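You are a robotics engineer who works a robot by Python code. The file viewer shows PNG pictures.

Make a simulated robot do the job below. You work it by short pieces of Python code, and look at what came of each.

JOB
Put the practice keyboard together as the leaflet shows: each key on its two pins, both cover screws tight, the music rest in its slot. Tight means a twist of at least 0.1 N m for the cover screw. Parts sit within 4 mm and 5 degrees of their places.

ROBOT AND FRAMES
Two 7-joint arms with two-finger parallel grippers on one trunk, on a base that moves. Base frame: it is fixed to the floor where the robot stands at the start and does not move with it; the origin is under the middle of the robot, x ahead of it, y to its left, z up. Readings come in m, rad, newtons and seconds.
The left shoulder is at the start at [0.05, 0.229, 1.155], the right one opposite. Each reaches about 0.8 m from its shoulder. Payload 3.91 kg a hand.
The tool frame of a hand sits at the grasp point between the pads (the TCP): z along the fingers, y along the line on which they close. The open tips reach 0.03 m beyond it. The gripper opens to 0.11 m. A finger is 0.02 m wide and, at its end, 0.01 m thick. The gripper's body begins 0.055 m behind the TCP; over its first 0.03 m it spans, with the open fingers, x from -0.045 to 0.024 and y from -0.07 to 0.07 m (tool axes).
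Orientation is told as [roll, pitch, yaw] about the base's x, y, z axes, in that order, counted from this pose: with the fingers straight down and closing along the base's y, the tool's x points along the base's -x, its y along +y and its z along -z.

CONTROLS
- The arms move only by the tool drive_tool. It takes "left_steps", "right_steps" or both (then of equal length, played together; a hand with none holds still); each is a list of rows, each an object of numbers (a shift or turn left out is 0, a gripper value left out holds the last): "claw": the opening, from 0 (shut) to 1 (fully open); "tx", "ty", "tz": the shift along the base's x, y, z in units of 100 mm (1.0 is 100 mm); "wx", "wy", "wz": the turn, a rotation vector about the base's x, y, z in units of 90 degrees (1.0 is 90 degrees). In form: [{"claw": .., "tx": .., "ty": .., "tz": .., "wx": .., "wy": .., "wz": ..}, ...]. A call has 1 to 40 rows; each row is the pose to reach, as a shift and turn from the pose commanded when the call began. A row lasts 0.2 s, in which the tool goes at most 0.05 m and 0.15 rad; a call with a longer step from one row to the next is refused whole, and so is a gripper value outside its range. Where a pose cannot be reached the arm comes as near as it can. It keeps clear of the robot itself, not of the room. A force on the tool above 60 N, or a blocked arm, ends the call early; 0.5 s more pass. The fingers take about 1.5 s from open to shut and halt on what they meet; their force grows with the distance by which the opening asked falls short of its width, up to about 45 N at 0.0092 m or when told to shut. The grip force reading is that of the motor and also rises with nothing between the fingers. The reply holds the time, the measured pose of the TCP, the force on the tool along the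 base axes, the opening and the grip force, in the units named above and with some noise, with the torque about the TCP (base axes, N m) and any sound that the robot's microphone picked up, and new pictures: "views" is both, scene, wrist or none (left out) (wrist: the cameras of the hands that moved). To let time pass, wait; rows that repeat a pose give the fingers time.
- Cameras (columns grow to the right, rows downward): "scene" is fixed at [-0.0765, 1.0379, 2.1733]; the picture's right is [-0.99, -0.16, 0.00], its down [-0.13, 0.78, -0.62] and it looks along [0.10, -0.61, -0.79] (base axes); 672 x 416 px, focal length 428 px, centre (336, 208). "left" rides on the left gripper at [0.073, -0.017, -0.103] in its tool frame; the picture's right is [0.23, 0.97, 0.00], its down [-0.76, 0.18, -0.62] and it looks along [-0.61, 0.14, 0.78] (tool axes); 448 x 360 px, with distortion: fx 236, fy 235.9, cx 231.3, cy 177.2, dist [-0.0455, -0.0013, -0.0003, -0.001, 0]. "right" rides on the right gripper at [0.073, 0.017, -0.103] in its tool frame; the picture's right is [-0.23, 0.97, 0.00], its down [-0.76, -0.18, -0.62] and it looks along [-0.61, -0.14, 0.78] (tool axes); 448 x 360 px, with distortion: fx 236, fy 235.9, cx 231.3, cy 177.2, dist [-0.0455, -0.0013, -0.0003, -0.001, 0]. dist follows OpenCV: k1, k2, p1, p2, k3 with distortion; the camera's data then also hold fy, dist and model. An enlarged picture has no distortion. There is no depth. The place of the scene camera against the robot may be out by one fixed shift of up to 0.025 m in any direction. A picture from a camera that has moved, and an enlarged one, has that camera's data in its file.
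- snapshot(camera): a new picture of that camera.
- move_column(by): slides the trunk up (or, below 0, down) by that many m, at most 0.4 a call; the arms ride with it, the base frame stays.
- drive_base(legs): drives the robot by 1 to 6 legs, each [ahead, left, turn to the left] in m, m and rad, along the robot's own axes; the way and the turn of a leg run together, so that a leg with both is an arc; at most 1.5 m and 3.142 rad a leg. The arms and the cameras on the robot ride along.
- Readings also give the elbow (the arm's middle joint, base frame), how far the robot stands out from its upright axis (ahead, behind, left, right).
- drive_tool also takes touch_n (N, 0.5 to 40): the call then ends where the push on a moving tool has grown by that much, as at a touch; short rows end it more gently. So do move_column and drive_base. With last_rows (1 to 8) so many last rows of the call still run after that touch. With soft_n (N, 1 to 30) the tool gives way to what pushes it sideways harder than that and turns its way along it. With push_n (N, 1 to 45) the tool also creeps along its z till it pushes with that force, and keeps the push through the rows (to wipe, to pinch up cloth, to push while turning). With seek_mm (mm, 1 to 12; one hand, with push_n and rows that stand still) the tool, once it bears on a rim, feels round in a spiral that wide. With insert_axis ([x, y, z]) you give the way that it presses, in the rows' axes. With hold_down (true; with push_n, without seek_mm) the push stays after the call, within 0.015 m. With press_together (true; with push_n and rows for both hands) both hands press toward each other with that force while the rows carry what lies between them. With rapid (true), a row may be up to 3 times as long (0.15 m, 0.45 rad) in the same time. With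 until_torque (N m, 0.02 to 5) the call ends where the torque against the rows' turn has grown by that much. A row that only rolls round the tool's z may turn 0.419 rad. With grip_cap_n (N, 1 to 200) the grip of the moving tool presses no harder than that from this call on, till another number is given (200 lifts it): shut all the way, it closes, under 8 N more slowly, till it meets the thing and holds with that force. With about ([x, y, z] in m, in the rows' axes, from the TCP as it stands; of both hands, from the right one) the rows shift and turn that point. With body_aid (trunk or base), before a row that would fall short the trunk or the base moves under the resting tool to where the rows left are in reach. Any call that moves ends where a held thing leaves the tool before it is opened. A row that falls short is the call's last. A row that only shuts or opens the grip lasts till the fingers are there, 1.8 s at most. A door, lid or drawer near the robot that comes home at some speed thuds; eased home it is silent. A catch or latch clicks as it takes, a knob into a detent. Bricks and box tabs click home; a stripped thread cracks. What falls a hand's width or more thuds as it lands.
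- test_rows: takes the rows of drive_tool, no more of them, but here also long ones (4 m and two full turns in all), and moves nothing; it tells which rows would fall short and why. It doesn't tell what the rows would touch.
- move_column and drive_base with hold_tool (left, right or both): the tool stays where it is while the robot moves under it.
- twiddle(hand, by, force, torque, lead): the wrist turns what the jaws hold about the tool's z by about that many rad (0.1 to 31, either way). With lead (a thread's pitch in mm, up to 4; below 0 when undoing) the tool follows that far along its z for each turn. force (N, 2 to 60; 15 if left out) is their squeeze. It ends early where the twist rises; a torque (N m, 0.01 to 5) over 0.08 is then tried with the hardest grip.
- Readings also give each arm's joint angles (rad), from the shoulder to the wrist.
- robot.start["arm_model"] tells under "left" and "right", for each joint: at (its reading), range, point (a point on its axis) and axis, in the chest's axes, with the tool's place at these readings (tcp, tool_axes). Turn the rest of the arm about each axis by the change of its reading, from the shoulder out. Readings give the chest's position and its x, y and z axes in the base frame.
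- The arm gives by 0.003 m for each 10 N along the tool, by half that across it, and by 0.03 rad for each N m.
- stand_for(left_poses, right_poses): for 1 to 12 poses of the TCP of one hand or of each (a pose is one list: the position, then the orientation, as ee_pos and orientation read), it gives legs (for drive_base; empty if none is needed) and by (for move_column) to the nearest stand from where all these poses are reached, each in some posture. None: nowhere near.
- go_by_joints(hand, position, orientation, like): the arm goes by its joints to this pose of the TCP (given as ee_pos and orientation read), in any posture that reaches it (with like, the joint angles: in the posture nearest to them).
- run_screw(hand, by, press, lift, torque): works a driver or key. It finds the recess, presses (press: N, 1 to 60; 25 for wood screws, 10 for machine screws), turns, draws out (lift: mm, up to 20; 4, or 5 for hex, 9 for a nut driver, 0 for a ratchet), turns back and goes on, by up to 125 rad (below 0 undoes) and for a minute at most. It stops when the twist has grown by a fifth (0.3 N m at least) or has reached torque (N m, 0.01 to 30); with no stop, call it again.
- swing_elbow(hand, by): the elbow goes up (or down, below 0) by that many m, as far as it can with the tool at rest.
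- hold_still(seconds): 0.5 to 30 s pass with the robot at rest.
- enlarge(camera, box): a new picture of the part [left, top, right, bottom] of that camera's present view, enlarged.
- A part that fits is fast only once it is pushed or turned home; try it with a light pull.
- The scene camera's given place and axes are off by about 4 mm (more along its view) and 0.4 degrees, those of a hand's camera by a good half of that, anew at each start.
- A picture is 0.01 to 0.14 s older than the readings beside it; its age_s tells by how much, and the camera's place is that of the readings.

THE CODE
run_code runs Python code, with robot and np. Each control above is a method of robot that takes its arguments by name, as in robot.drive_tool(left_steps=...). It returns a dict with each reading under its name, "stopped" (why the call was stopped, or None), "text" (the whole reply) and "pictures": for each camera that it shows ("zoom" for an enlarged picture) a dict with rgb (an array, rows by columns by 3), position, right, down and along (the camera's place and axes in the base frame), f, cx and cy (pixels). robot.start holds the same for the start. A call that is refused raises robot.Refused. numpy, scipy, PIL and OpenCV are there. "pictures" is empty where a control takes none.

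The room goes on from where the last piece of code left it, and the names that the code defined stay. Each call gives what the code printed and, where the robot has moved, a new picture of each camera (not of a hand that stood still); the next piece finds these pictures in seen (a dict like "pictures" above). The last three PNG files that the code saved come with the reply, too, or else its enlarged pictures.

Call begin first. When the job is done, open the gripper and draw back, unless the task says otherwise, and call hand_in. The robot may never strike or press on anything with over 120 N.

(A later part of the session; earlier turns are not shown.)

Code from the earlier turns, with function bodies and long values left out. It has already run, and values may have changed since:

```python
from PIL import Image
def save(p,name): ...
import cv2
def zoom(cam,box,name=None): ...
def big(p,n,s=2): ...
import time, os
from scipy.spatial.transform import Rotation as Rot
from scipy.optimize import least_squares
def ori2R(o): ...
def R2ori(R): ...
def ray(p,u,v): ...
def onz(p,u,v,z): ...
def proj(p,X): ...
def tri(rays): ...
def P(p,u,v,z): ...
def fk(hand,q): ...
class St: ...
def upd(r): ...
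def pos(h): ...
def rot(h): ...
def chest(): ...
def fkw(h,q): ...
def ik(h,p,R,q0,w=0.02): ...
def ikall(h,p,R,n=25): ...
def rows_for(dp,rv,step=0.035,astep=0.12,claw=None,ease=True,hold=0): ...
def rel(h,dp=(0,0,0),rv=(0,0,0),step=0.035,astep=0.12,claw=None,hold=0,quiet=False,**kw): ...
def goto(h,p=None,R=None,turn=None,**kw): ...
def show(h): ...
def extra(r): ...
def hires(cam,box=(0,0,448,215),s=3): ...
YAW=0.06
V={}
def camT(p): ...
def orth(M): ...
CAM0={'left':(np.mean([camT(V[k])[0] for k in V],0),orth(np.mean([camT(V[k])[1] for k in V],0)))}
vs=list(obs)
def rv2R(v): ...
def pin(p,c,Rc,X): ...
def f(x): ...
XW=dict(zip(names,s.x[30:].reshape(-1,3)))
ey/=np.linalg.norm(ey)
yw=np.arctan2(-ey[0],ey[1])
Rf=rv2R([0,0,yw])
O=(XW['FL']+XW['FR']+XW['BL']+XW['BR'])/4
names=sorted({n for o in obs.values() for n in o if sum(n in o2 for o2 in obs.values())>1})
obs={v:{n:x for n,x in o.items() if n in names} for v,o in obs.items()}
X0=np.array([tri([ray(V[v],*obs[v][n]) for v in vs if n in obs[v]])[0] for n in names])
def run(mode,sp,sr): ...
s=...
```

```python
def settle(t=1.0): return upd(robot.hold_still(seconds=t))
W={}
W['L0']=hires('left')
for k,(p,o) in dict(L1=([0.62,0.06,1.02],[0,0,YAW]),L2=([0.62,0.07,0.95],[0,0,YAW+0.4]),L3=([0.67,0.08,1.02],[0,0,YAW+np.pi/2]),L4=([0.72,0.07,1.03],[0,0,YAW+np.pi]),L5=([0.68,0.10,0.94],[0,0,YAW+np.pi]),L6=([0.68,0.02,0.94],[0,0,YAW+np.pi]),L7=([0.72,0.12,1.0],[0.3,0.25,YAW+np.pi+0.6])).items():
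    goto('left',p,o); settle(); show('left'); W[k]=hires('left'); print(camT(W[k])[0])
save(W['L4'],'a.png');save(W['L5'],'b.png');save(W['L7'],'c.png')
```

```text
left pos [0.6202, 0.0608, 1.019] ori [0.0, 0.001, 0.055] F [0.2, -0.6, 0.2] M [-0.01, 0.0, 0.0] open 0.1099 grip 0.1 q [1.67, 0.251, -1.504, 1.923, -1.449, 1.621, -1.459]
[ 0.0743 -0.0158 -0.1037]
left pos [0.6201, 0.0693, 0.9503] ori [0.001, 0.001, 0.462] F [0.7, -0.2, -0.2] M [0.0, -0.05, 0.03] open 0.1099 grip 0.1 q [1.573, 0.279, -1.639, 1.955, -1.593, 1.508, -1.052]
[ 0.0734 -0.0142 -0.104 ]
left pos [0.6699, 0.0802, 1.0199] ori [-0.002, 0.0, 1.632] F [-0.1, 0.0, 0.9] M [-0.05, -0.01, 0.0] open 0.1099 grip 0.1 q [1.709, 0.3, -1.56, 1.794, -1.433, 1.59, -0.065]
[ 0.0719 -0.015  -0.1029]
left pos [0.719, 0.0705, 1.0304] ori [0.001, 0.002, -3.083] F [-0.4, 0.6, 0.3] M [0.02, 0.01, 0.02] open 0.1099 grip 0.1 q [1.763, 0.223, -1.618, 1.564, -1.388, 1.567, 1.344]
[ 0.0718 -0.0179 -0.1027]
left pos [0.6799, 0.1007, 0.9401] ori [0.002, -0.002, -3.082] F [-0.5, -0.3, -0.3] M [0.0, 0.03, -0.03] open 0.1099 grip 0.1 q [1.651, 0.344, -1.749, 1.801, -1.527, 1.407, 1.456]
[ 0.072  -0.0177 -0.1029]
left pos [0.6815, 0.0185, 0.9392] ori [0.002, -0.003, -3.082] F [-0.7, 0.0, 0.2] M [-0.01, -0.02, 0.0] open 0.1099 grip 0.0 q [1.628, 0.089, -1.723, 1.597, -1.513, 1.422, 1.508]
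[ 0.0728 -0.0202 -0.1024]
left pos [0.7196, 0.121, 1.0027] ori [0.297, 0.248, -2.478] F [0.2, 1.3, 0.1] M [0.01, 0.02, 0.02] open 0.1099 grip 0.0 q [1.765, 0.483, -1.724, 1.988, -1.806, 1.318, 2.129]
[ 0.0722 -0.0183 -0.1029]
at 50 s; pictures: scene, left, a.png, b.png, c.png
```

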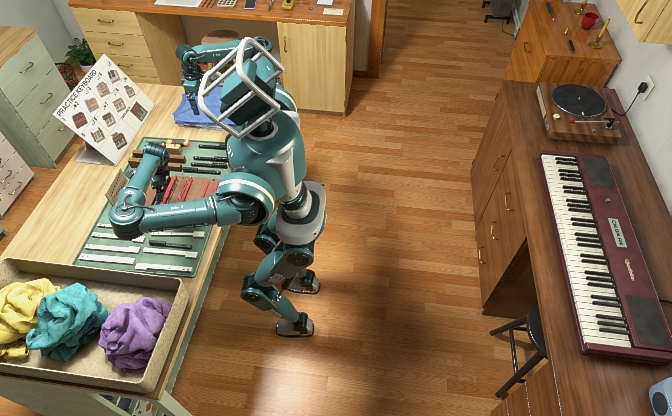

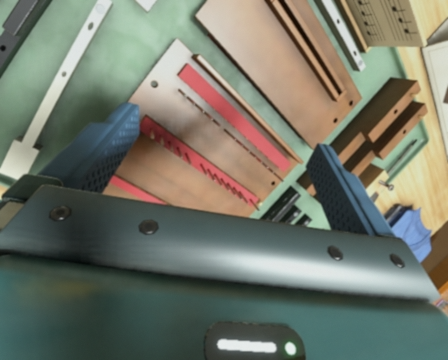

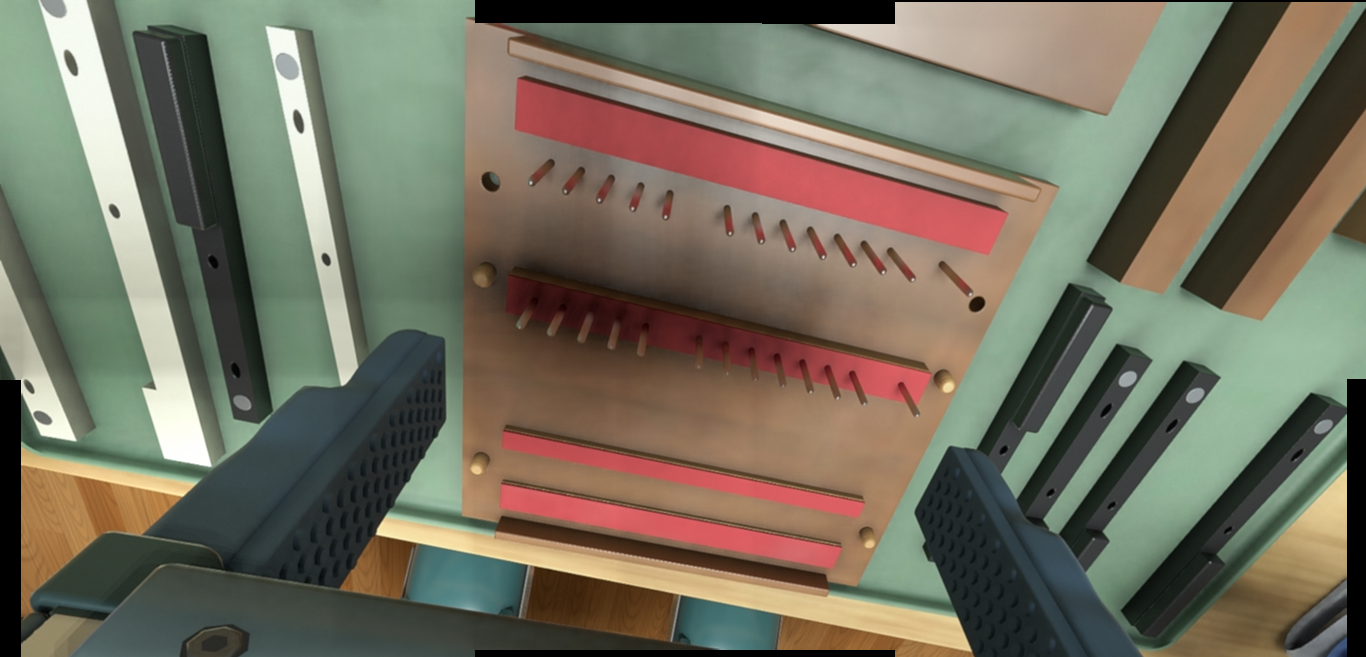

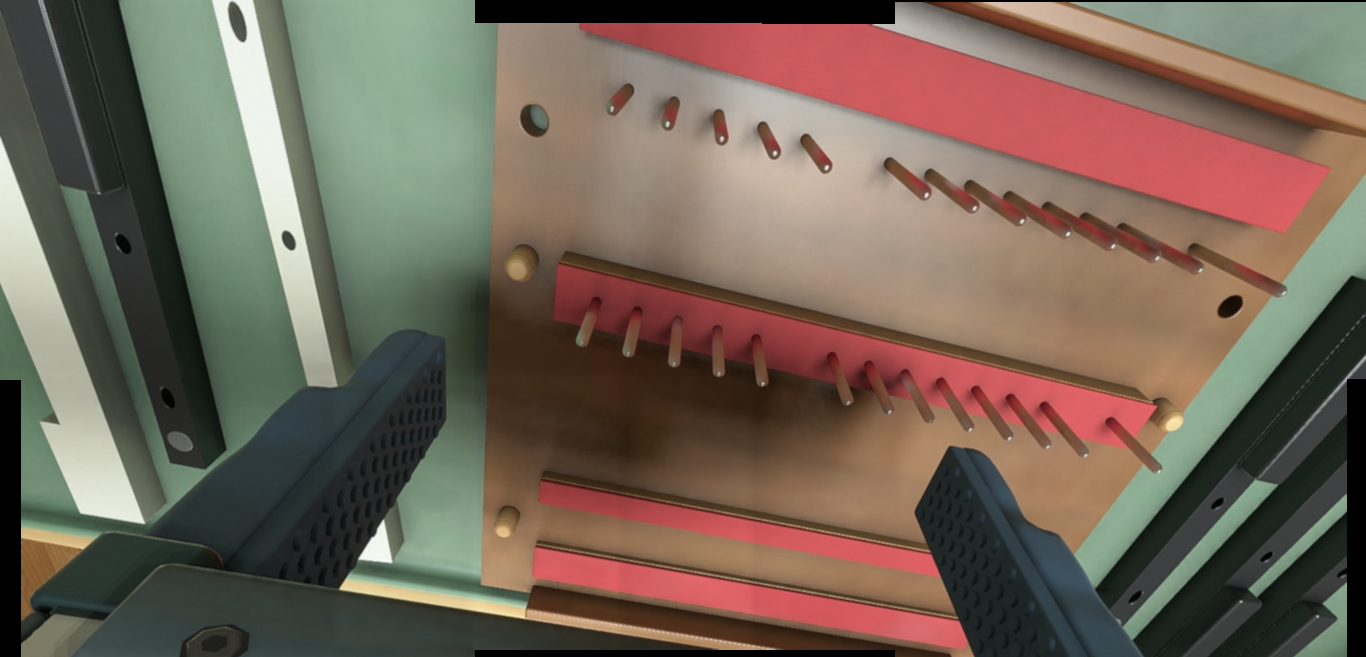

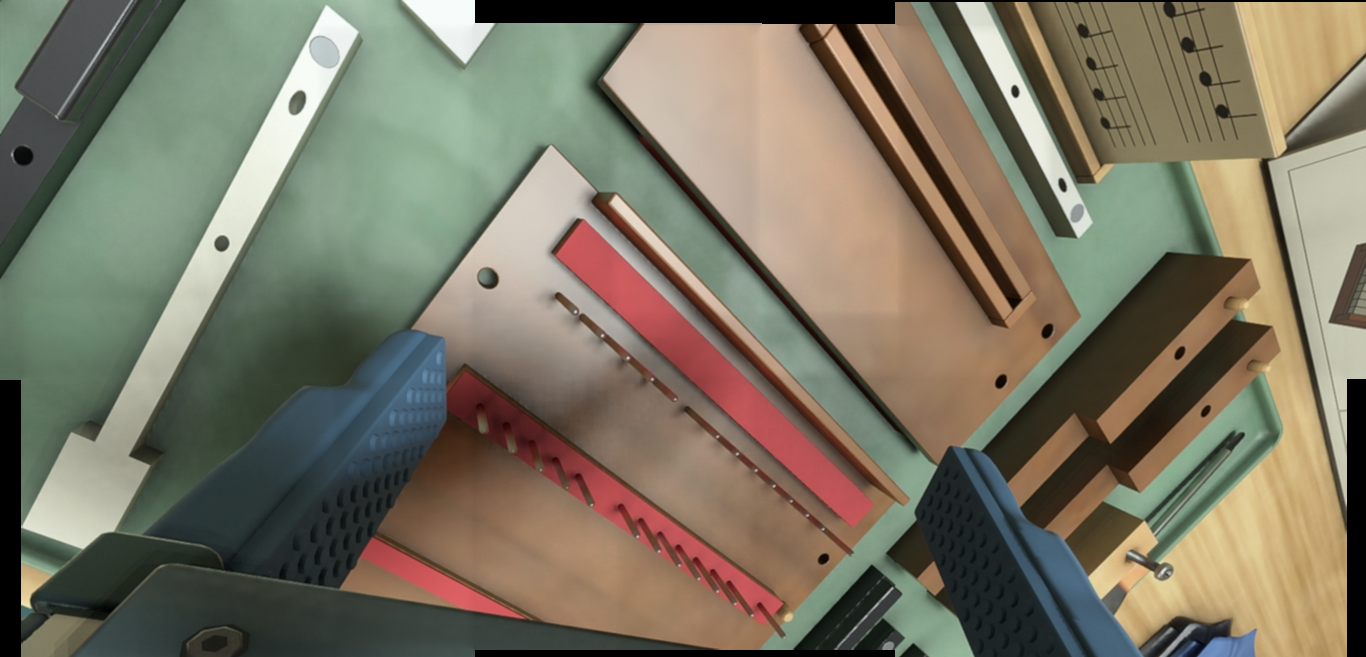

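```python
from scipy.ndimage import map_coordinates, gaussian_filter
CAL={'left':np.array([-0.25e-3,1.2e-3,0,-0.5e-3,-1e-3,0]),'right':np.zeros(6)}
NOM={'left':(np.array([0.073,-0.017,-0.103]),CAM0['left'][1])}
Mir=np.diag([1.,-1,1]); NOM['right']=(np.array([0.073,0.017,-0.103]),Mir@CAM0['left'][1]@np.diag([-1.,1,1]))
def toolpose(p):
    Rc=orth(np.c_[p['right'],p['down'],p['along']]); tR=Rc@NOM[p['cam']][1].T; return p['position']-tR@NOM[p['cam']][0],tR
def campose(p,dc=None,dv=None):
    if p.get('cam','scene')=='scene': return np.array(p['position']),orth(np.c_[p['right'],p['down'],p['along']])
    dc=CAL[p['cam']] if dc is None else dc
    dv=p.get('dv') if dv is None else dv
    tp,tR=toolpose(p)
    if dv is not None: tp=tp+dv[:3]; tR=rv2R(dv[3:])@tR
    return tp+tR@(NOM[p['cam']][0]+dc[:3]), tR@rv2R(dc[3:])@NOM[p['cam']][1]
def prj(p,X,**k): return pin(p,*campose(p,**k),X)
def cray(p,u,v):
    c,Rc=campose(p); d=Rc@np.array([(u-p['cx'])/p['f'],(v-p['cy'])/p['f'],1]); return c,d/np.linalg.norm(d)
def cz(p,u,v,z):
    o,d=cray(p,u,v); return o+d*(z-o[2])/d[2]
def chan(p,c):
    k='ch_'+c
    if k not in p:
        a=p['rgb'].astype(np.float32); R,G,B=a[...,0],a[...,1],a[...,2]; s=R+G+B+30
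        im={'red':(R-G)/s*500,'green':(G-R)/s*500,'lum':(R+G+B)/3,'loglum':60*np.log((R+G+B)/3+8),'blue':(B-R)/s*500}[c]
        p[k]=gaussian_filter(im,0.8)
        if 'valid' not in p: p['valid']=cv2.erode((a.sum(2)>0).astype(np.uint8),np.ones((7,7),np.uint8)).astype(np.float32)
    return p[k]
# feature rows: X (n,3), T tangent (n,3), I inward direction (n,3), channel, sign (+1: brighter inside, 0: any)
def seg(A,B,I,ch,sg,n=10,m=0.08):
    A=np.array(A,float);B=np.array(B,float); s=np.linspace(m,1-m,n)[:,None]
    return (A+s*(B-A),np.tile((B-A)/np.linalg.norm(B-A),(n,1)),np.tile(np.array(I,float),(n,1)),ch,sg)
def poly(P,z,ch,sg,d=8.,skip=()):
    P=np.array(P,float); ar=np.sum(P[:,0]*np.roll(P[:,1],-1)-P[:,1]*np.roll(P[:,0],-1)); out=[]
    for i in range(len(P)):
        if i in skip: continue
        a,b=P[i],P[(i+1)%len(P)]; t=(b-a)/np.linalg.norm(b-a); I=np.sign(ar)*np.array([-t[1],t[0],0])
        out.append(seg([*a,z],[*b,z],I,ch,sg,n=d[i] if not np.isscalar(d) else int(d),m=0.15 if np.linalg.norm(b-a)<25 else 0.03))
    return out
def rect(x0,x1,y0,y1): return [(x0,y0),(x1,y0),(x1,y1),(x0,y1)]
def ell(x,y,z,a,b,ch,sg,n=12):
    t=np.linspace(0,2*np.pi,n,endpoint=False); X=np.c_[x+a*np.cos(t),y+b*np.sin(t),np.full(n,z)]
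    return (X,np.c_[-a*np.sin(t),b*np.cos(t),0*t],np.c_[-np.cos(t),-np.sin(t),0*t],ch,sg)
def cyl(x,y,z0,z1,r,cam,ch='lum',sg=0,n=4):
    d=np.array([x-cam[0],y-cam[1]]); d/=np.linalg.norm(d); e=np.array([-d[1],d[0],0]); 
    return [seg(np.array([x,y,z0])+s*r*e,np.array([x,y,z1])+s*r*e,-s*e,ch,sg,n=n,m=0.) for s in (1,-1)]
def flat(F):
    return np.vstack([f[0] for f in F]),np.vstack([f[1] for f in F]),np.vstack([f[2] for f in F]),sum([[f[3]]*len(f[0]) for f in F],[]),np.concatenate([[f[4]]*len(f[0]) for f in F])
def measure(p,c,Rc,o,Ro,F,w,thr=2.5):
    X,T,I,ch,sg=flat(F); Xw=o+X@Ro.T/1000
    q=pin(p,c,Rc,Xw); t=pin(p,c,Rc,Xw+T@Ro.T*1e-5)-q; t/=np.linalg.norm(t,axis=1)[:,None]
    n=np.c_[-t[:,1],t[:,0]]; n*=np.sign(np.sum(n*(pin(p,c,Rc,Xw+I@Ro.T*1e-5)-q),1)+1e-12)[:,None]
    s=np.arange(-w-1,w+1.01,0.5); ch=np.array(ch); out=np.zeros_like(q); ok=np.zeros(len(q),bool)
    front=((Xw-c)@Rc)[:,2]>0.02
    for cc in set(ch):
        idx=np.where(ch==cc)[0]; im=chan(p,cc); pr=0
        for a in (-1.5,0,1.5):
            P_=q[idx,None]+s[None,:,None]*n[idx,None]+a*t[idx,None]
            pr=pr+map_coordinates(im,[P_[...,1],P_[...,0]],order=1)/3
        va=map_coordinates(p['valid']*p.get('mask',1),[P_[...,1],P_[...,0]],order=0).min(1)>0
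        g=(pr[:,2:]-pr[:,:-2]); g=np.where(sg[idx,None]==0,np.abs(g),g*sg[idx,None])
        j=np.argmax(g*np.exp(-0.5*(s[1:-1]/(1.3*w))**2),1); jj=np.clip(j,1,g.shape[1]-2); ar=np.arange(len(idx))
        for _ in range(2): jj=np.clip(jj+(g[ar,jj+1]>g[ar,jj]).astype(int)-(g[ar,jj-1]>g[ar,jj]).astype(int),1,g.shape[1]-2)
        g0,g1,g2=g[ar,jj-1],g[ar,jj],g[ar,jj+1]; de=np.clip(0.5*(g0-g2)/np.minimum(g0-2*g1+g2,-1e-6),-1,1)
        out[idx]=q[idx]+(s[1:-1][jj]+0.5*de)[:,None]*n[idx]; ok[idx]=va&(g1>thr)&(g1>=g0)&(g1>=g2)
    return out,n,ok&front
def overlay(p,items,name=None,box=None,s=1):
    a=p['rgb']; l,t=0,0
    if box is not None: l,t=max(0,int(box[0])),max(0,int(box[1])); a=a[t:int(box[3]),l:int(box[2])]
    a=cv2.resize(a,None,fx=s,fy=s,interpolation=cv2.INTER_CUBIC)
    for q,col in items:
        for u,v in np.atleast_2d(q):
            if abs(u)<1e4 and abs(v)<1e4: cv2.circle(a,(int(((u-l+.5)*s-.5)*16),int(((v-t+.5)*s-.5)*16)),20,col,-1,cv2.LINE_AA,4)
    if name: Image.fromarray(a).save(name)
    return a
def frame_feats(g,cam=None):
    F=[]
    for i in range(4): F+=poly(rect(g[3*i],g[3*i+1],-g[12],g[12]),g[3*i+2],'red',1,d=[3,16,3,16])
    F+=[seg([-110,s*g[13],0],[110,s*g[13],0],[0,-s,0],'red',1,n=16,m=0.03) for s in (1,-1)] if cam is None else [seg([-110,s*g[13],0],[110,s*g[13],0],[0,-s,0],'red',1,n=16,m=0.03) for s in (1,-1)]
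    F+=[ell(g[14],s*g[15],0,g[16],g[16],'loglum',-1) for s in (1,-1)]
    return F
g0=np.array([14,30,14, 82,97,14.5, -57,-47,8, -96,-80,6.5, 93.5,115,60,105,2.75])
FR_=np.array([*O,yw])
ks=list(W)
def unpack(x): return x[:6],x[6:10],x[10:27],x[27:].reshape(-1,6)
x=np.r_[CAL['left'],FR_,g0,np.zeros(6*len(ks))]
def calib(x,ws,sp,sr):
  for w in ws:
    dc,fr,g,dv=unpack(x); M=[measure(W[k],*campose(W[k],dc,dv[i]),fr[:3],rv2R([0,0,fr[3]]),frame_feats(g),w,thr=4) for i,k in enumerate(ks)]
    def f(x):
        dc,fr,g,dv=unpack(x); X=fr[:3]+flat(frame_feats(g))[0]@rv2R([0,0,fr[3]]).T/1000; res=[dc[:3]/0.003,dc[3:]/0.005,(g-g0)/3,[(g[14]-60)/0.01]]
        for i,k in enumerate(ks):
            q,n,ok=M[i]; res+=[np.sum((prj(W[k],X,dc=dc,dv=dv[i])-q)*n,1)[ok]/0.4,dv[i,:3]/sp,dv[i,3:]/sr]
        return np.concatenate(res)
    s=least_squares(f,x,x_scale=np.r_[np.full(10,1e-3),np.ones(17),np.full(6*len(ks),1e-3)],loss='soft_l1' if w>4 else 'cauchy',max_nfev=25); x=s.x
    print(w,len(s.fun),np.median(np.abs(s.fun))*0.4)
  return x
x=calib(x,[12,6,3,3],0.002,0.003); dc,fr,g,dv=unpack(x); print(dc*1000,fr,g,dv*1000,sep='\n')
i=5;k=ks[i]; X=fr[:3]+flat(frame_feats(g))[0]@rv2R([0,0,fr[3]]).T/1000
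overlay(W[k],[(prj(W[k],X,dc=dc,dv=dv[i]),(0,255,255))],'a.png');
```

```text
12 1399 0.2946827005747562
6 1389 0.26228544455998937
3 1376 0.21595602366095668
3 1353 0.2151787119215338
[-1.1884  1.0398  0.0752 -2.3592 -2.566   0.9465]
[0.6622 0.0499 0.8405 0.055 ]
[ 13.7551  30.1809  12.6422  81.8212  98.3877  12.1931 -57.1408 -46.7505   6.6651 -96.326  -79.6753   4.4265  94.1737 114.9762  60.     105.0012   3.2784]
[[-0.0728  0.7831 -0.5364 -1.4812 -0.2478 -1.2041]
 [ 0.4229  0.5191 -0.563   0.4033  0.5864  0.0542]
 [ 0.1102 -0.7998 -0.9948  1.9501 -0.4827  1.1478]
 [ 0.2693  0.1216  0.7363  0.4813 -0.2534  1.3364]
 [-0.1393  0.341   0.223  -0.1575 -2.4923  0.2644]
 [ 0.3417  0.4469 -0.4906 -1.2276  0.2035  0.2797]
 [-0.8571 -1.1449  0.6486  1.6173  1.2631 -1.0139]
 [-0.1771 -0.5256  1.0583  6.0359 -7.6295 -0.7057]]
at 50 s; pictures: a.png
```

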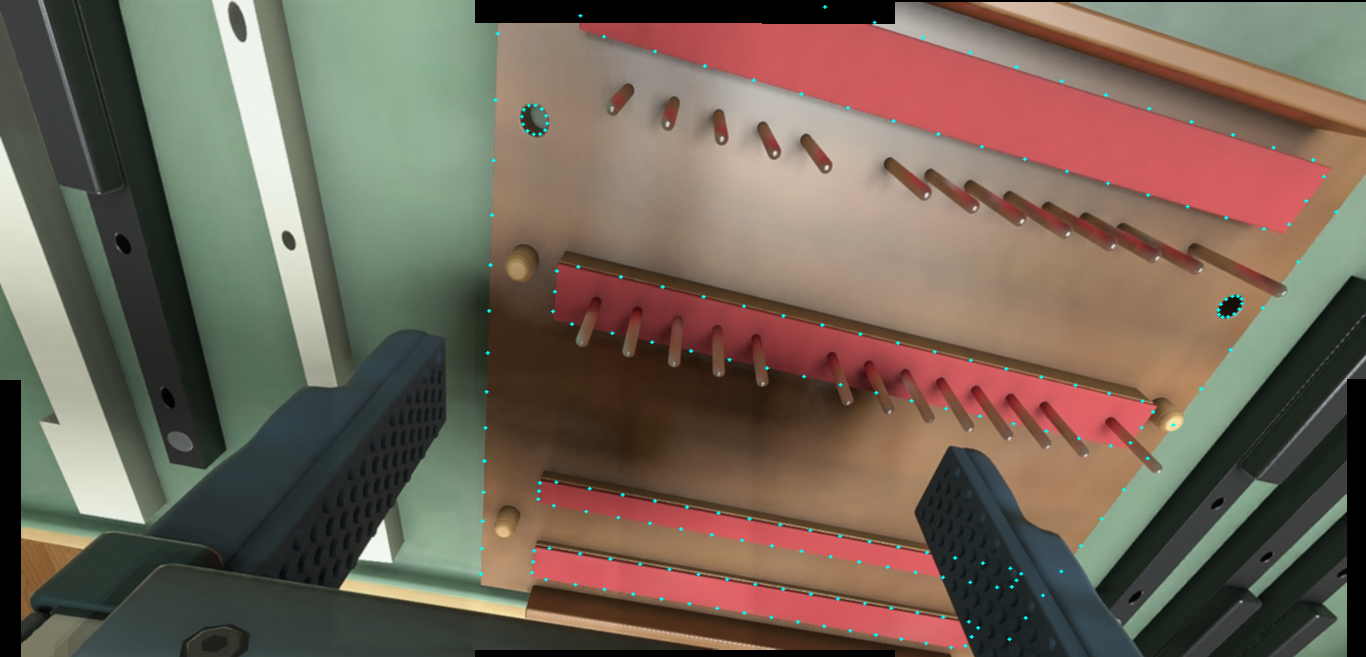

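```python
CAL['left']=dc.copy(); FR_=fr.copy()
for i,k in enumerate(ks): W[k]['dv']=dv[i].copy()
def f2w(X,fr=None):
    fr=FR_ if fr is None else fr
    return fr[:3]+np.array(X,float)@rv2R([0,0,fr[3]]).T/1000
def w2f(X,fr=None):
    fr=FR_ if fr is None else fr
    return (np.array(X,float)-fr[:3])@rv2R([0,0,fr[3]])*1000
tips=[(612,108),(668,123),(721,139),(775,153),(826,167),(926,194),(973,207),(1021,220),(1067,232),(1112,245),(1154,256),(1198,268),(1281,292)]
tb=[(582,342),(628,353),(673,362),(718,372),(762,382),(848,402),(889,409),(930,419),(969,428),(1009,436),(1047,445),(1085,453),(1158,469)]
def onx(p,u,v,x):
    o,d=cray(p,u,v); o2=w2f(o); d2=w2f(o+d)-o2; return o2+d2*(x-o2[0])/d2[0]
print(np.array([w2f(cz(W['L5'],*t,FR_[2]+0.037)) for t in tips]).round(1).T)
print(np.array([onx(W['L5'],*t,22) for t in tb]).round(1).T)
PY=np.array([onx(W['L5'],*t,22)[1] for t in tb])
def boxsil(x0,x1,y0,y1,z,th,cam,ch,sg,n=(3,16,3,16)):
    return [seg([x0,y0,z-th*(cam[1]<y0)],[x1,y0,z-th*(cam[1]<y0)],[0,1,0],ch,sg,n[0],0.2),seg([x1,y0,z-th*(cam[0]>x1)],[x1,y1,z-th*(cam[0]>x1)],[-1,0,0],ch,sg,n[1],.03),
            seg([x0,y1,z-th*(cam[1]>y1)],[x1,y1,z-th*(cam[1]>y1)],[0,-1,0],ch,sg,n[2],0.2),seg([x0,y0,z-th*(cam[0]<x0)],[x0,y1,z-th*(cam[0]<x0)],[1,0,0],ch,sg,n[3],.03)]
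def tipf(x,y,z,r,cam):
    # silhouette of a round tip (sphere with centre z-r)
    C=np.array([x,y,z-r]); d=C-cam; d/=np.linalg.norm(d); e=np.cross(d,[0,0,1]); e/=np.linalg.norm(e); u=np.cross(e,d)
    t=np.array([-0.7,0,0.7])[:,None]; Nn=np.cos(t)*u+np.sin(t)*e
    return (C+r*Nn,-np.sin(t)*u+np.cos(t)*e,-Nn,'lum',0)
def frame_feats2(g,cam,pins=True):
    F=[]
    for i in range(4): F+=boxsil(g[3*i],g[3*i+1],-g[12],g[12],g[3*i+2],g[17],cam,'red',1)
    F+=[seg([-110,s*g[13],0],[110,s*g[13],0],[0,-s,0],'red',1,n=16,m=0.03) for s in (1,-1)]
    F+=[ell(g[14],s*g[15],0,g[16],g[16],'loglum',-1) for s in (1,-1)]
    if pins:
      for y in g[23:36]:
        F+=cyl(g[18],y,g[19]-26,g[19]-4,g[22],cam,'red',0,n=3)+[tipf(g[18],y,g[19],g[22],cam)]
        F+=cyl(g[20],y,g[21]-32,g[21]-4,g[22],cam,'lum',0,n=3)+[tipf(g[20],y,g[21],g[22],cam)]
    return F
g0=np.r_[14,30,13, 82,98,13, -57,-47,7, -96,-80,5, 94,115,60,105,3.25, 1, 22,42,72,38,1.5,PY]
ng=len(g0)
def unpack(x): return x[:6],x[6:10],x[10:10+ng],x[10+ng:].reshape(-1,6)
ks=[k for k in ks if k!='L7']
x=np.r_[CAL['left'],FR_,g0,np.ravel([W[k]['dv'] for k in ks])]
def calib(x,ws,sp,sr):
  for w in ws:
    dc,fr,g,dv=unpack(x); cams=[w2f(campose(W[k],dc,dv[i])[0],fr) for i,k in enumerate(ks)]
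    M=[measure(W[k],*campose(W[k],dc,dv[i]),fr[:3],rv2R([0,0,fr[3]]),frame_feats2(g,cams[i]),w,thr=4) for i,k in enumerate(ks)]
    gb=g.copy(); Xb=[flat(frame_feats2(g,c))[0] for c in cams]
    J=[np.stack([(flat(frame_feats2(g+0.01*np.eye(ng)[j],c))[0]-Xb[i])/0.01 for j in range(ng)],-1) for i,c in enumerate(cams)]
    def f(x):
        dc,fr,g,dv=unpack(x); res=[dc[:3]/0.003,dc[3:]/0.005,(g-g0)/3,[(g[14]-60)/0.01,(g[15]-105)/0.01]]
        for i,k in enumerate(ks):
            X=f2w(Xb[i]+J[i]@(g-gb),fr)
            q,n,ok=M[i]; res+=[np.sum((prj(W[k],X,dc=dc,dv=dv[i])-q)*n,1)[ok]/0.4,dv[i,:3]/sp,dv[i,3:]/sr]
        return np.concatenate(res)
    s=least_squares(f,x,x_scale=np.r_[np.full(10,1e-3),np.ones(ng),np.full(6*len(ks),1e-3)],loss='cauchy',max_nfev=20); x=s.x
    print(w,len(s.fun),np.median(np.abs(s.fun))*0.4)
  return x
t=time.time(); x=calib(x,[3,3,2],0.001,0.002); dc,fr,g,dv=unpack(x); print(dc*1000,fr,g.round(2),dv*1000,time.time()-t,sep='\n')
i=5;k=ks[i]; X=f2w(flat(frame_feats2(g,w2f(campose(W[k])[0])))[0],fr)
overlay(W[k],[(prj(W[k],X,dc=dc,dv=dv[i]),(0,255,255))],'a.png',box=(480,30,1000,450),s=2.5);
```

```text
[[ 71.6  71.7  71.5  71.6  71.6  71.8  71.7  71.8  71.9  71.8  71.9  72.   71.7]
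 [ 82.4  70.5  58.9  46.8  35.1  11.4  -0.2 -12.3 -24.  -36.  -47.2 -59.3 -83.1]
 [ 37.   37.   37.   37.   37.   37.   37.   37.   37.   37.   37.   37.   37. ]]
[[ 22.   22.   22.   22.   22.   22.   22.   22.   22.   22.   22.   22.   22. ]
 [ 82.2  70.6  59.1  47.3  35.6  12.    0.1 -11.7 -23.1 -35.3 -46.8 -58.9 -82.4]
 [ 42.4  42.8  42.3  42.3  42.4  43.   41.7  42.3  42.5  41.9  42.3  42.   41.9]]
3 2617 0.18502603386144106
3 2600 0.1751261499296971
2 2578 0.1631632154544195
[-1.2459  0.9406  0.0094 -1.8837 -2.3642 -1.2572]
[0.6622 0.0497 0.8408 0.0575]
[ 13.92  30.02  12.84  81.98  97.99  12.68 -57.05 -46.98   6.93 -96.12 -79.92   4.8   94.05 114.95  60.   105.     3.27   0.92  22.05  42.68  72.02  38.77
   1.43  82.23  70.47  58.73  46.98  35.26  11.75   0.03 -11.73 -23.46 -35.22 -46.97 -58.73 -82.21]
[[-0.2228  0.0834 -0.2672  1.2223 -1.298  -0.4734]
 [ 0.0355  0.4688 -0.4843 -0.141  -0.986  -0.2171]
 [ 0.0703 -0.6682 -0.942   0.1414  0.0736  0.5221]
 [ 0.0791  0.49    0.9052 -1.4779 -0.3023  2.245 ]
 [ 0.1605  0.0202  0.4015  0.5152 -1.1339  0.1777]
 [ 0.3962  0.0745 -0.2091 -0.3002  1.0028 -0.163 ]
 [-0.7037 -1.1596  0.9126  0.5486  1.1197 -0.7662]]
7.892146110534668
at 50 s; pictures: a.png
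```

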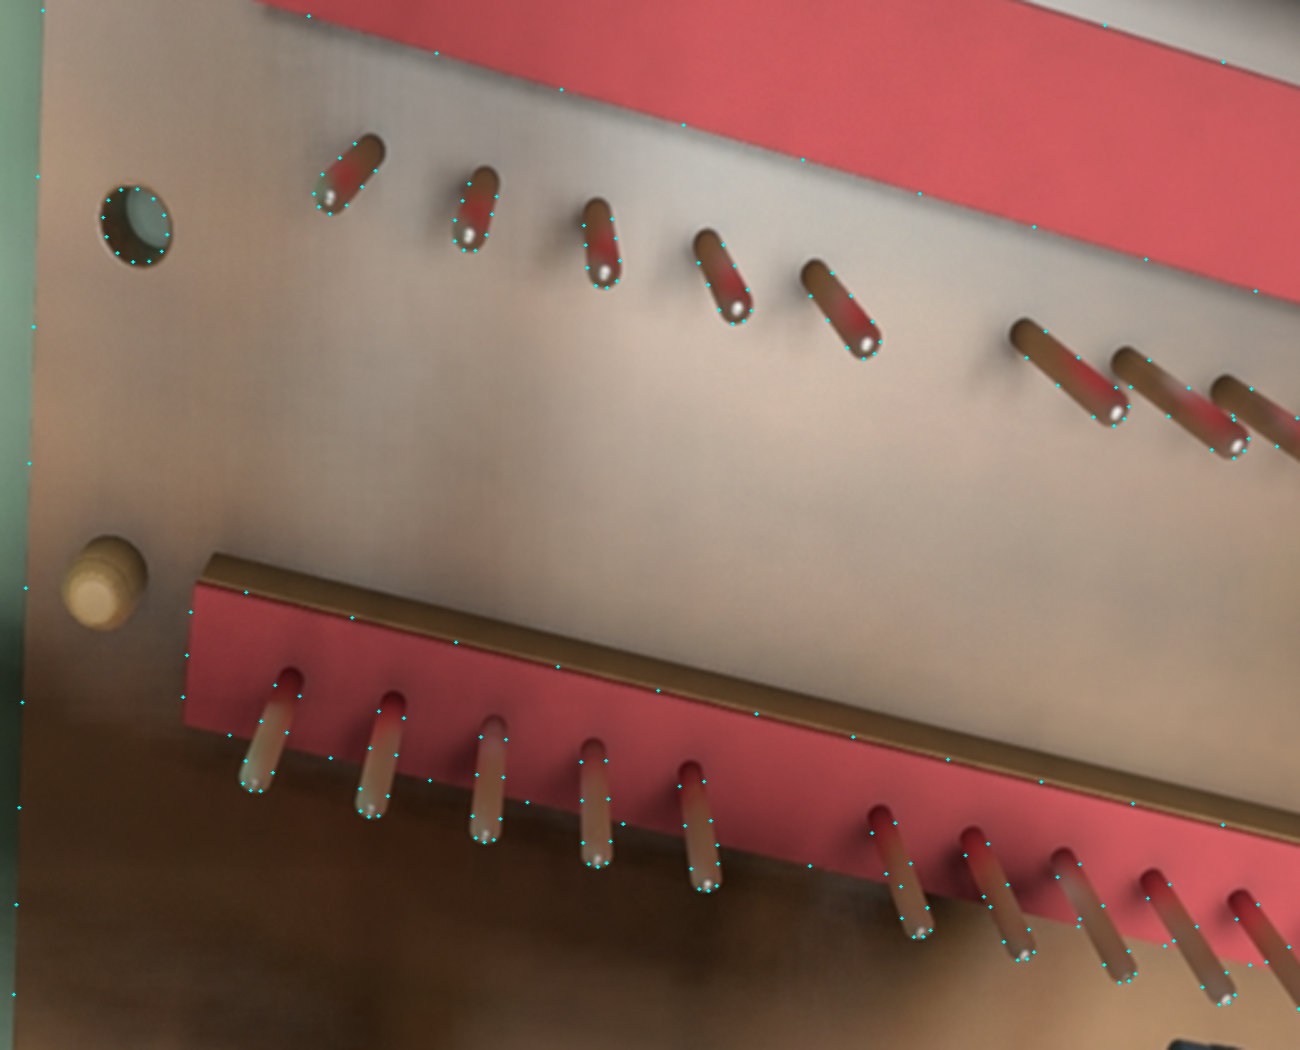

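```python
CAL['left']=dc.copy(); FR_=fr.copy(); YAW=float(FR_[3])
for i,k in enumerate(ks): W[k]['dv']=dv[i].copy()
PY=82.25-11.75*np.array([0,1,2,3,4,6,7,8,9,10,11,12,14])
GF=np.r_[14,30,12.85, 82,98,12.7, -57,-47,6.95, -96,-80,4.85, 94.03,114.97,60,105,3.27, 0.92, 22.02,42.7,72.02,38.77,1.43,PY]
def view(h,p,o,key,name=None,**k):
    goto(h,p,o); settle(); V[key]=hires(h,**k)
    if name: save(V[key],name)
    return V[key]
view('left',[0.70,0.29,1.0],[0,0,YAW+np.pi],'KA','a.png')
view('left',[0.83,0.30,1.0],[0,0,YAW+np.pi/2],'KB','b.png')
view('left',[0.79,0.31,1.0],[0,0,YAW],'KC','c.png'); show('left')
```

```text
left pos [0.7916, 0.3089, 1.0001] ori [-0.001, -0.005, 0.055] F [0.8, 0.1, 0.8] M [-0.01, -0.02, 0.02] open 0.1099 grip 0.1 q [1.714, 0.721, -1.669, 1.489, -1.466, 1.573, -2.372]
at 61 s; pictures: scene, left, a.png, b.png, c.png
```

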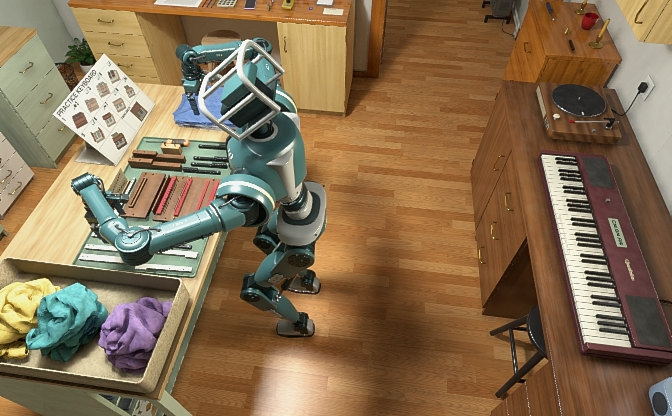

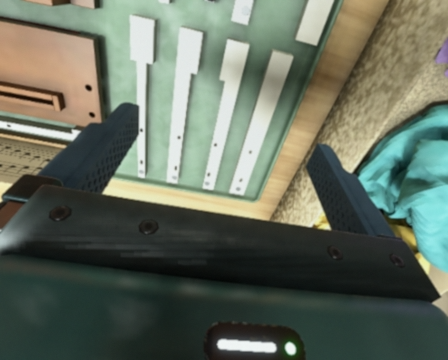

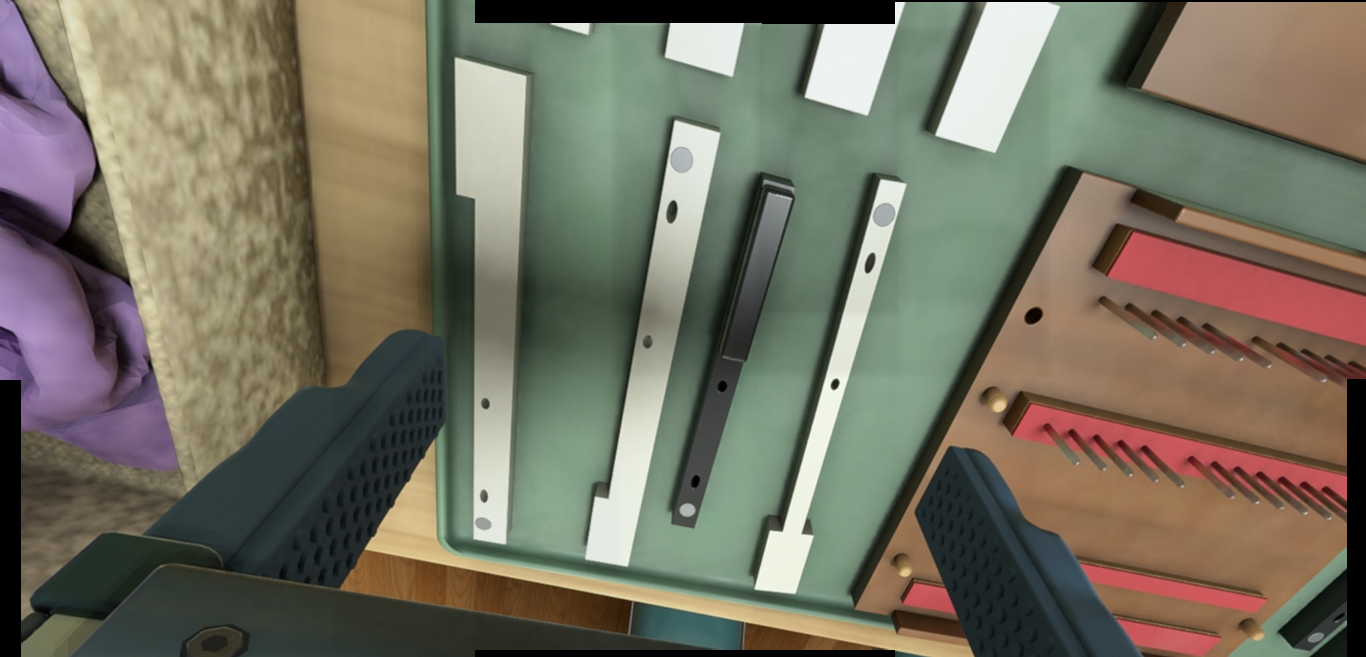

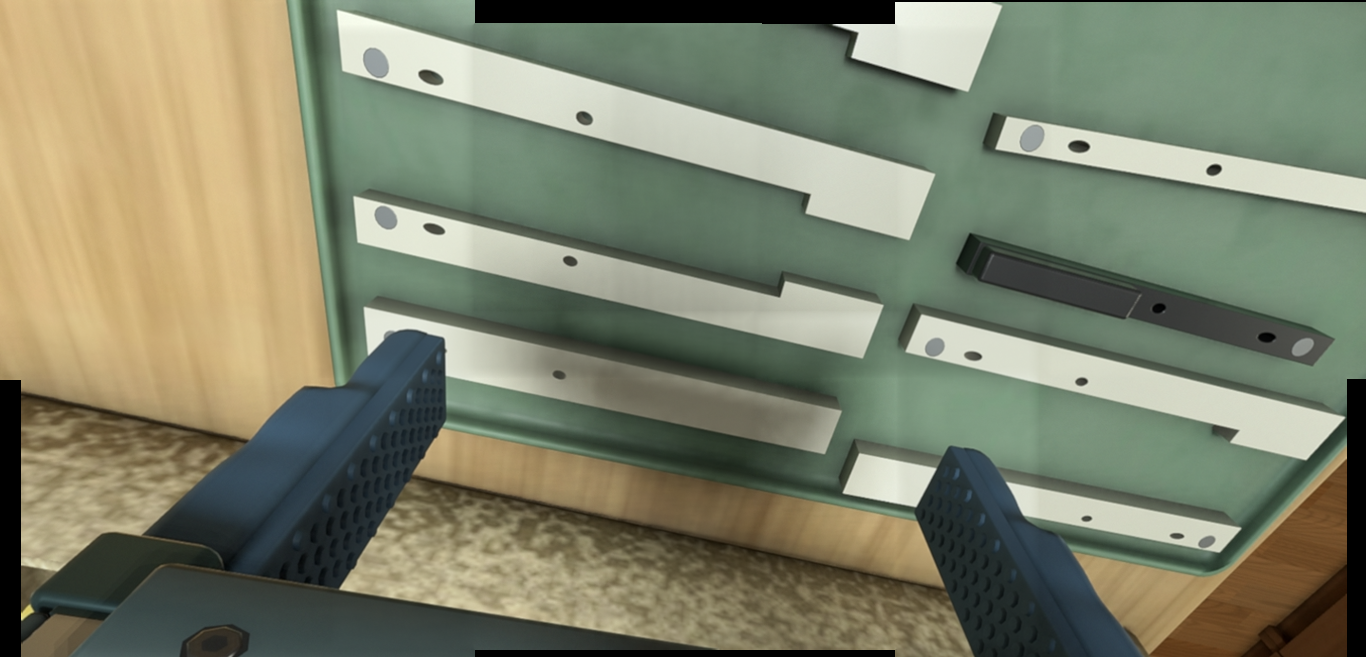

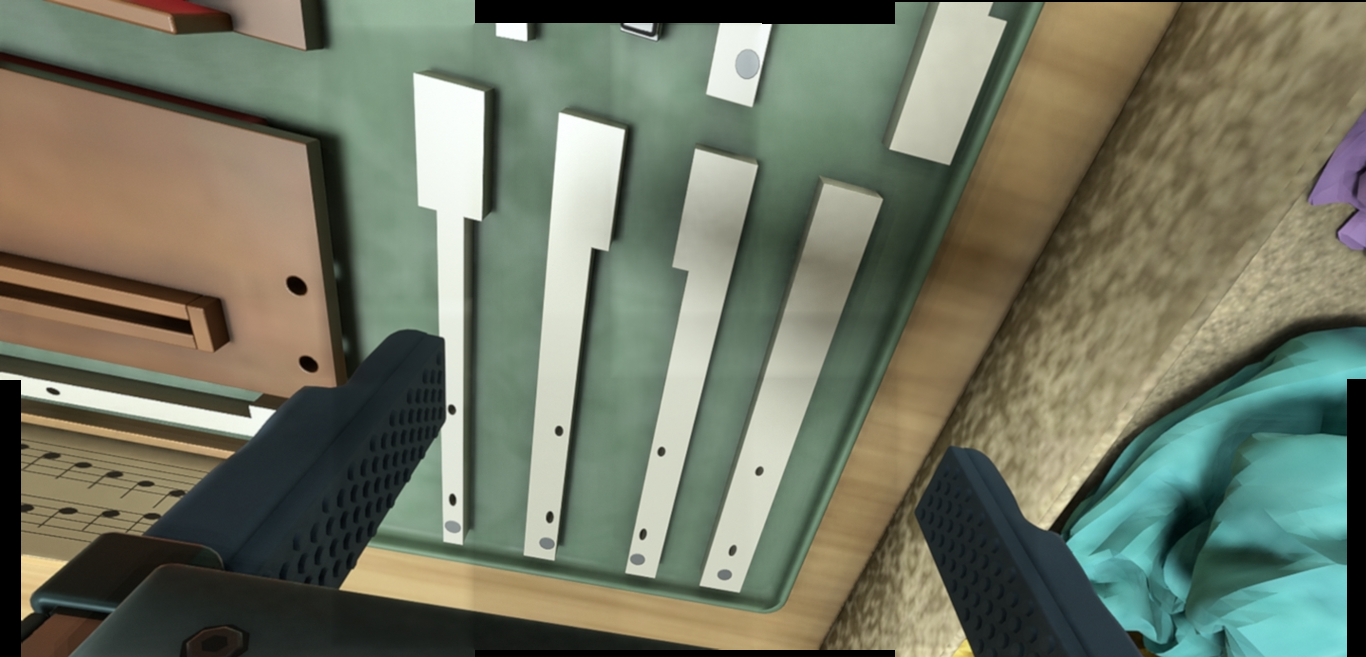

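```python
def T2(*a): 
    X,e=tri([cray(V[a[i]],*a[i+1]) for i in range(0,len(a),2)]); return X,np.round(np.array(e)*1000,1)
for a in [('KA',(647,342),'KB',(1081,381)),('KA',(835,384),'KB',(1214,170)),('KB',(584,118),'KC',(559,431)),('KB',(570,261),'KC',(661,452)),('KB',(559,375),'KC',(759,471)),('KA',(722,386),'KB',(1159,308)),('KA',(485,404),'KB',(1087,519))]:
    X,e=T2(*a); print(X,w2f(X).round(1),e)
ZK=FR_[2]+0.002
def local(p,o,b,pts,z):
    O_=cz(p,*o,z); d=cz(p,*b,z)-O_; L=np.linalg.norm(d); d/=L; e=np.array([-d[1],d[0],0]); print('len',L*1000,'yaw',np.arctan2(d[1],d[0]),O_)
    print(np.array([[(cz(p,*q,z)-O_)@d,(cz(p,*q,z)-O_)@e] for q in pts]).T*1000)
local(V['KB'],(584,118),(431,77),[(337,10),(342,70),(810,193),(806,213),(909,239),(935,174),(375,62),(419,74),(443,80),(576,116),(592,120)],ZK)
local(V['KA'],(835,384),(870,263),[(878,178),(906,184),(783,531),(769,531),(755,590),(796,593),(812,536),(802,534),(884,215)],ZK)
local(V['KA'],(722,386),(695,481),[(672,524),(694,528),(687,510),(722,358),(744,362),(766,192),(794,197),(765,177),(795,183)],ZK)
```

```text
[0.664  0.3029 0.8444] [ 16.3 252.7   3.6] [0.3 0.3]
[0.669  0.223  0.8455] [ 16.8 172.6   4.7] [0.4 0.4]
[0.8792 0.268  0.8439] [229.2 205.5   3.1] [0.9 0.9]
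[0.8764 0.3141 0.8448] [229.  251.7   4.1] [1. 1.]
[0.8735 0.3603 0.8449] [228.8 297.9   4.1] [1.2 1.2]
[0.6545 0.2681 0.8453] [  4.9 218.5   4.5] [0.5 0.5]
[0.619  0.3626 0.8468] [-25.1 314.9   6. ] [0.3 0.3]
len 49.5633574256847 yaw 0.05604557992755886 [0.8797 0.269  0.8428]
[[  77.3594   77.4749  -80.7652  -81.4485 -121.2598 -121.3384   66.9448   53.3231   45.7865    2.6656   -2.674 ]
 [ -10.8904    4.5908    4.3346   10.8444   10.5872  -11.2394    0.0018    0.0589   -0.0592    0.0406   -0.0407]]
len 49.61741381618181 yaw 0.14369985682694467 [0.6683 0.2223 0.8428]
[[  77.6085   77.2237  -80.1887  -81.1744 -121.3971 -120.455   -81.2334  -80.7009   66.4278]
 [   5.7655   -4.5946    4.6805   11.5912   10.8395  -11.4423  -10.4182   -5.1489   -0.0415]]
len 49.474800703670745 yaw -3.0954943651695097 [0.6538 0.268  0.8428]
[[ 76.7757  76.6195  66.7234 -12.0274 -12.5291 -75.3296 -76.1959 -79.7637 -80.5097]
 [ -5.1666   5.953    0.1142  -3.1898   6.1097  -3.8358   6.3258  -5.5774   5.2327]]
at 61 s; pictures: none, as the robot has not moved
```

```python
def wkey_feats(g,typ,cam=None):
    x0,xh,x1,hw,tw,r,sa,sb,xd,rd,th=g
    yl=tw if typ in('D','E') else hw; yr=-tw if typ in('D','C') else -hw
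    F=[seg([xh,yl,0],[x1,yl,0],[0,-1,0],'lum',1,24,0.03),seg([xh,yr,0],[x1,yr,0],[0,1,0],'lum',1,24,0.03),
       seg([x0,hw,0],[xh,hw,0],[0,-1,0],'lum',1,5),seg([x0,-hw,0],[xh,-hw,0],[0,1,0],'lum',1,5),
       seg([x0,-hw,0],[x0,hw,0],[1,0,0],'lum',1,5,.15),seg([x1,yr,0],[x1,yl,0],[-1,0,0],'lum',1,4,.2),
       ell(0,0,0,r,r,'lum',-1,16),ell(50,0,0,sa,sb,'lum',-1,12),ell(xd,0,0,rd,rd,'lum',-1,12)]
    if typ in('D','E'): F.append(seg([xh,tw,0],[xh,hw,0],[-1,0,0],'lum',1,2,.35))
    if typ in('D','C'): F.append(seg([xh,-tw,0],[xh,-hw,0],[-1,0,0],'lum',1,2,.35))
    if cam is not None:
        if cam[1]>yl+25: F.append(seg([xh,yl,-th],[x1,yl,-th],[0,0,1],'green',-1,8))
        if cam[1]<yr-25: F.append(seg([xh,yr,-th],[x1,yr,-th],[0,0,1],'green',-1,8))
    return F
GK=np.array([-122,-82,78,11.15,5.15,2.6,3.8,2.5,67,4.2,14.])
ZK=0.8438
def kinit(v,a,b):
    O_=cz(V[v],*a,ZK); d=cz(V[v],*b,ZK)-O_; return np.r_[O_,np.arctan2(d[1],d[0])]
KEY=dict(K1=('D',kinit('KC',(452,410),(452,499))),K2=('E',kinit('KC',(559,431),(549,517))),K3=('C',kinit('KC',(661,452),(642,534))),K4=('H',kinit('KC',(759,471),(732,550))),
  K5=('D',kinit('KA',(835,384),(870,263))),K6=('E',kinit('KA',(647,342),(672,211))),K7=('C',kinit('KA',(485,404),(484,496))))
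kn=list(KEY); vs=['KA','KB','KC']; ng=len(GK)
x=np.r_[GK,ZK,np.ravel([KEY[k][1][[0,1,3]] for k in kn]),np.zeros(18)]
def up2(x): return x[:ng],x[ng],x[ng+1:ng+1+21].reshape(-1,3),x[ng+22:].reshape(-1,6)
for w in (10,6,4,3,2):
    g,z,kp,dv=up2(x); M={}; Xb={};J={}; gb=g.copy()
    for i,v in enumerate(vs):
        c,Rc=campose(V[v],dv=dv[i])
        for j,k in enumerate(kn):
            fr=np.r_[kp[j,:2],z,kp[j,2]]; cam=w2f(c,fr); F=wkey_feats(g,KEY[k][0],cam)
            M[i,j]=measure(V[v],c,Rc,fr[:3],rv2R([0,0,fr[3]]),F,w,thr=5); Xb[i,j]=flat(F)[0]
            J[i,j]=np.stack([(flat(wkey_feats(g+0.01*np.eye(ng)[m],KEY[k][0],cam))[0]-Xb[i,j])/0.01 for m in range(ng)],-1)
    def f(x):
        g,z,kp,dv=up2(x); res=[(g-GK)/(2 if w<5 else 0.02),(dv[:,:3]/0.0007).ravel(),(dv[:,3:]/0.0015).ravel()]
        for i,v in enumerate(vs):
            c,Rc=campose(V[v],dv=dv[i])
            for j in range(7):
                q,n,ok=M[i,j]; res.append(np.sum((pin(V[v],c,Rc,f2w(Xb[i,j]+J[i,j]@(g-gb),np.r_[kp[j,:2],z,kp[j,2]]))-q)*n,1)[ok]/0.4)
        return np.concatenate(res)
    s=least_squares(f,x,x_scale=np.r_[np.ones(ng),np.full(40,1e-3)],loss='cauchy',max_nfev=20); x=s.x; print(w,len(s.fun),np.median(np.abs(s.fun))*.4)
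g,z,kp,dv=up2(x); print(g.round(2),z,kp,dv*1000,sep='\n')
overlay(V['KB'],[(prj(V['KB'],f2w(flat(wkey_feats(g,KEY[k][0],w2f(campose(V['KB'])[0],np.r_[kp[j,:2],z,kp[j,2]])))[0],np.r_[kp[j,:2],z,kp[j,2]]),dv=dv[1]),(255,0,0)) for j,k in enumerate(kn)],'a.png',box=(300,0,1366,580),s=1.4);
```

```text
10 1508 0.13275171938873218
6 1496 0.12781342273587412
4 1488 0.1194126429725281
3 1488 0.11913325420065189
2 1487 0.11890707654890505
[-121.95  -81.35   78.04   11.27    4.81    2.01    3.68    1.77   67.05    3.93   13.28]
0.8406874555431789
[[ 0.8835  0.2219  0.0572]
 [ 0.8808  0.2688  0.0575]
 [ 0.8781  0.3156  0.0576]
 [ 0.8754  0.3625  0.0574]
 [ 0.6672  0.2222  0.1428]
 [ 0.6625  0.3032  0.0574]
 [ 0.6158  0.3644 -3.071 ]]
[[-0.1377 -0.0064 -0.0088  1.8435  0.8308 -0.3686]
 [ 0.7682 -0.3076 -0.9132 -0.396  -0.7608 -0.3643]
 [-0.2416  1.5356  0.8018  2.2199 -0.0155  1.2065]]
at 61 s; pictures: a.png
```

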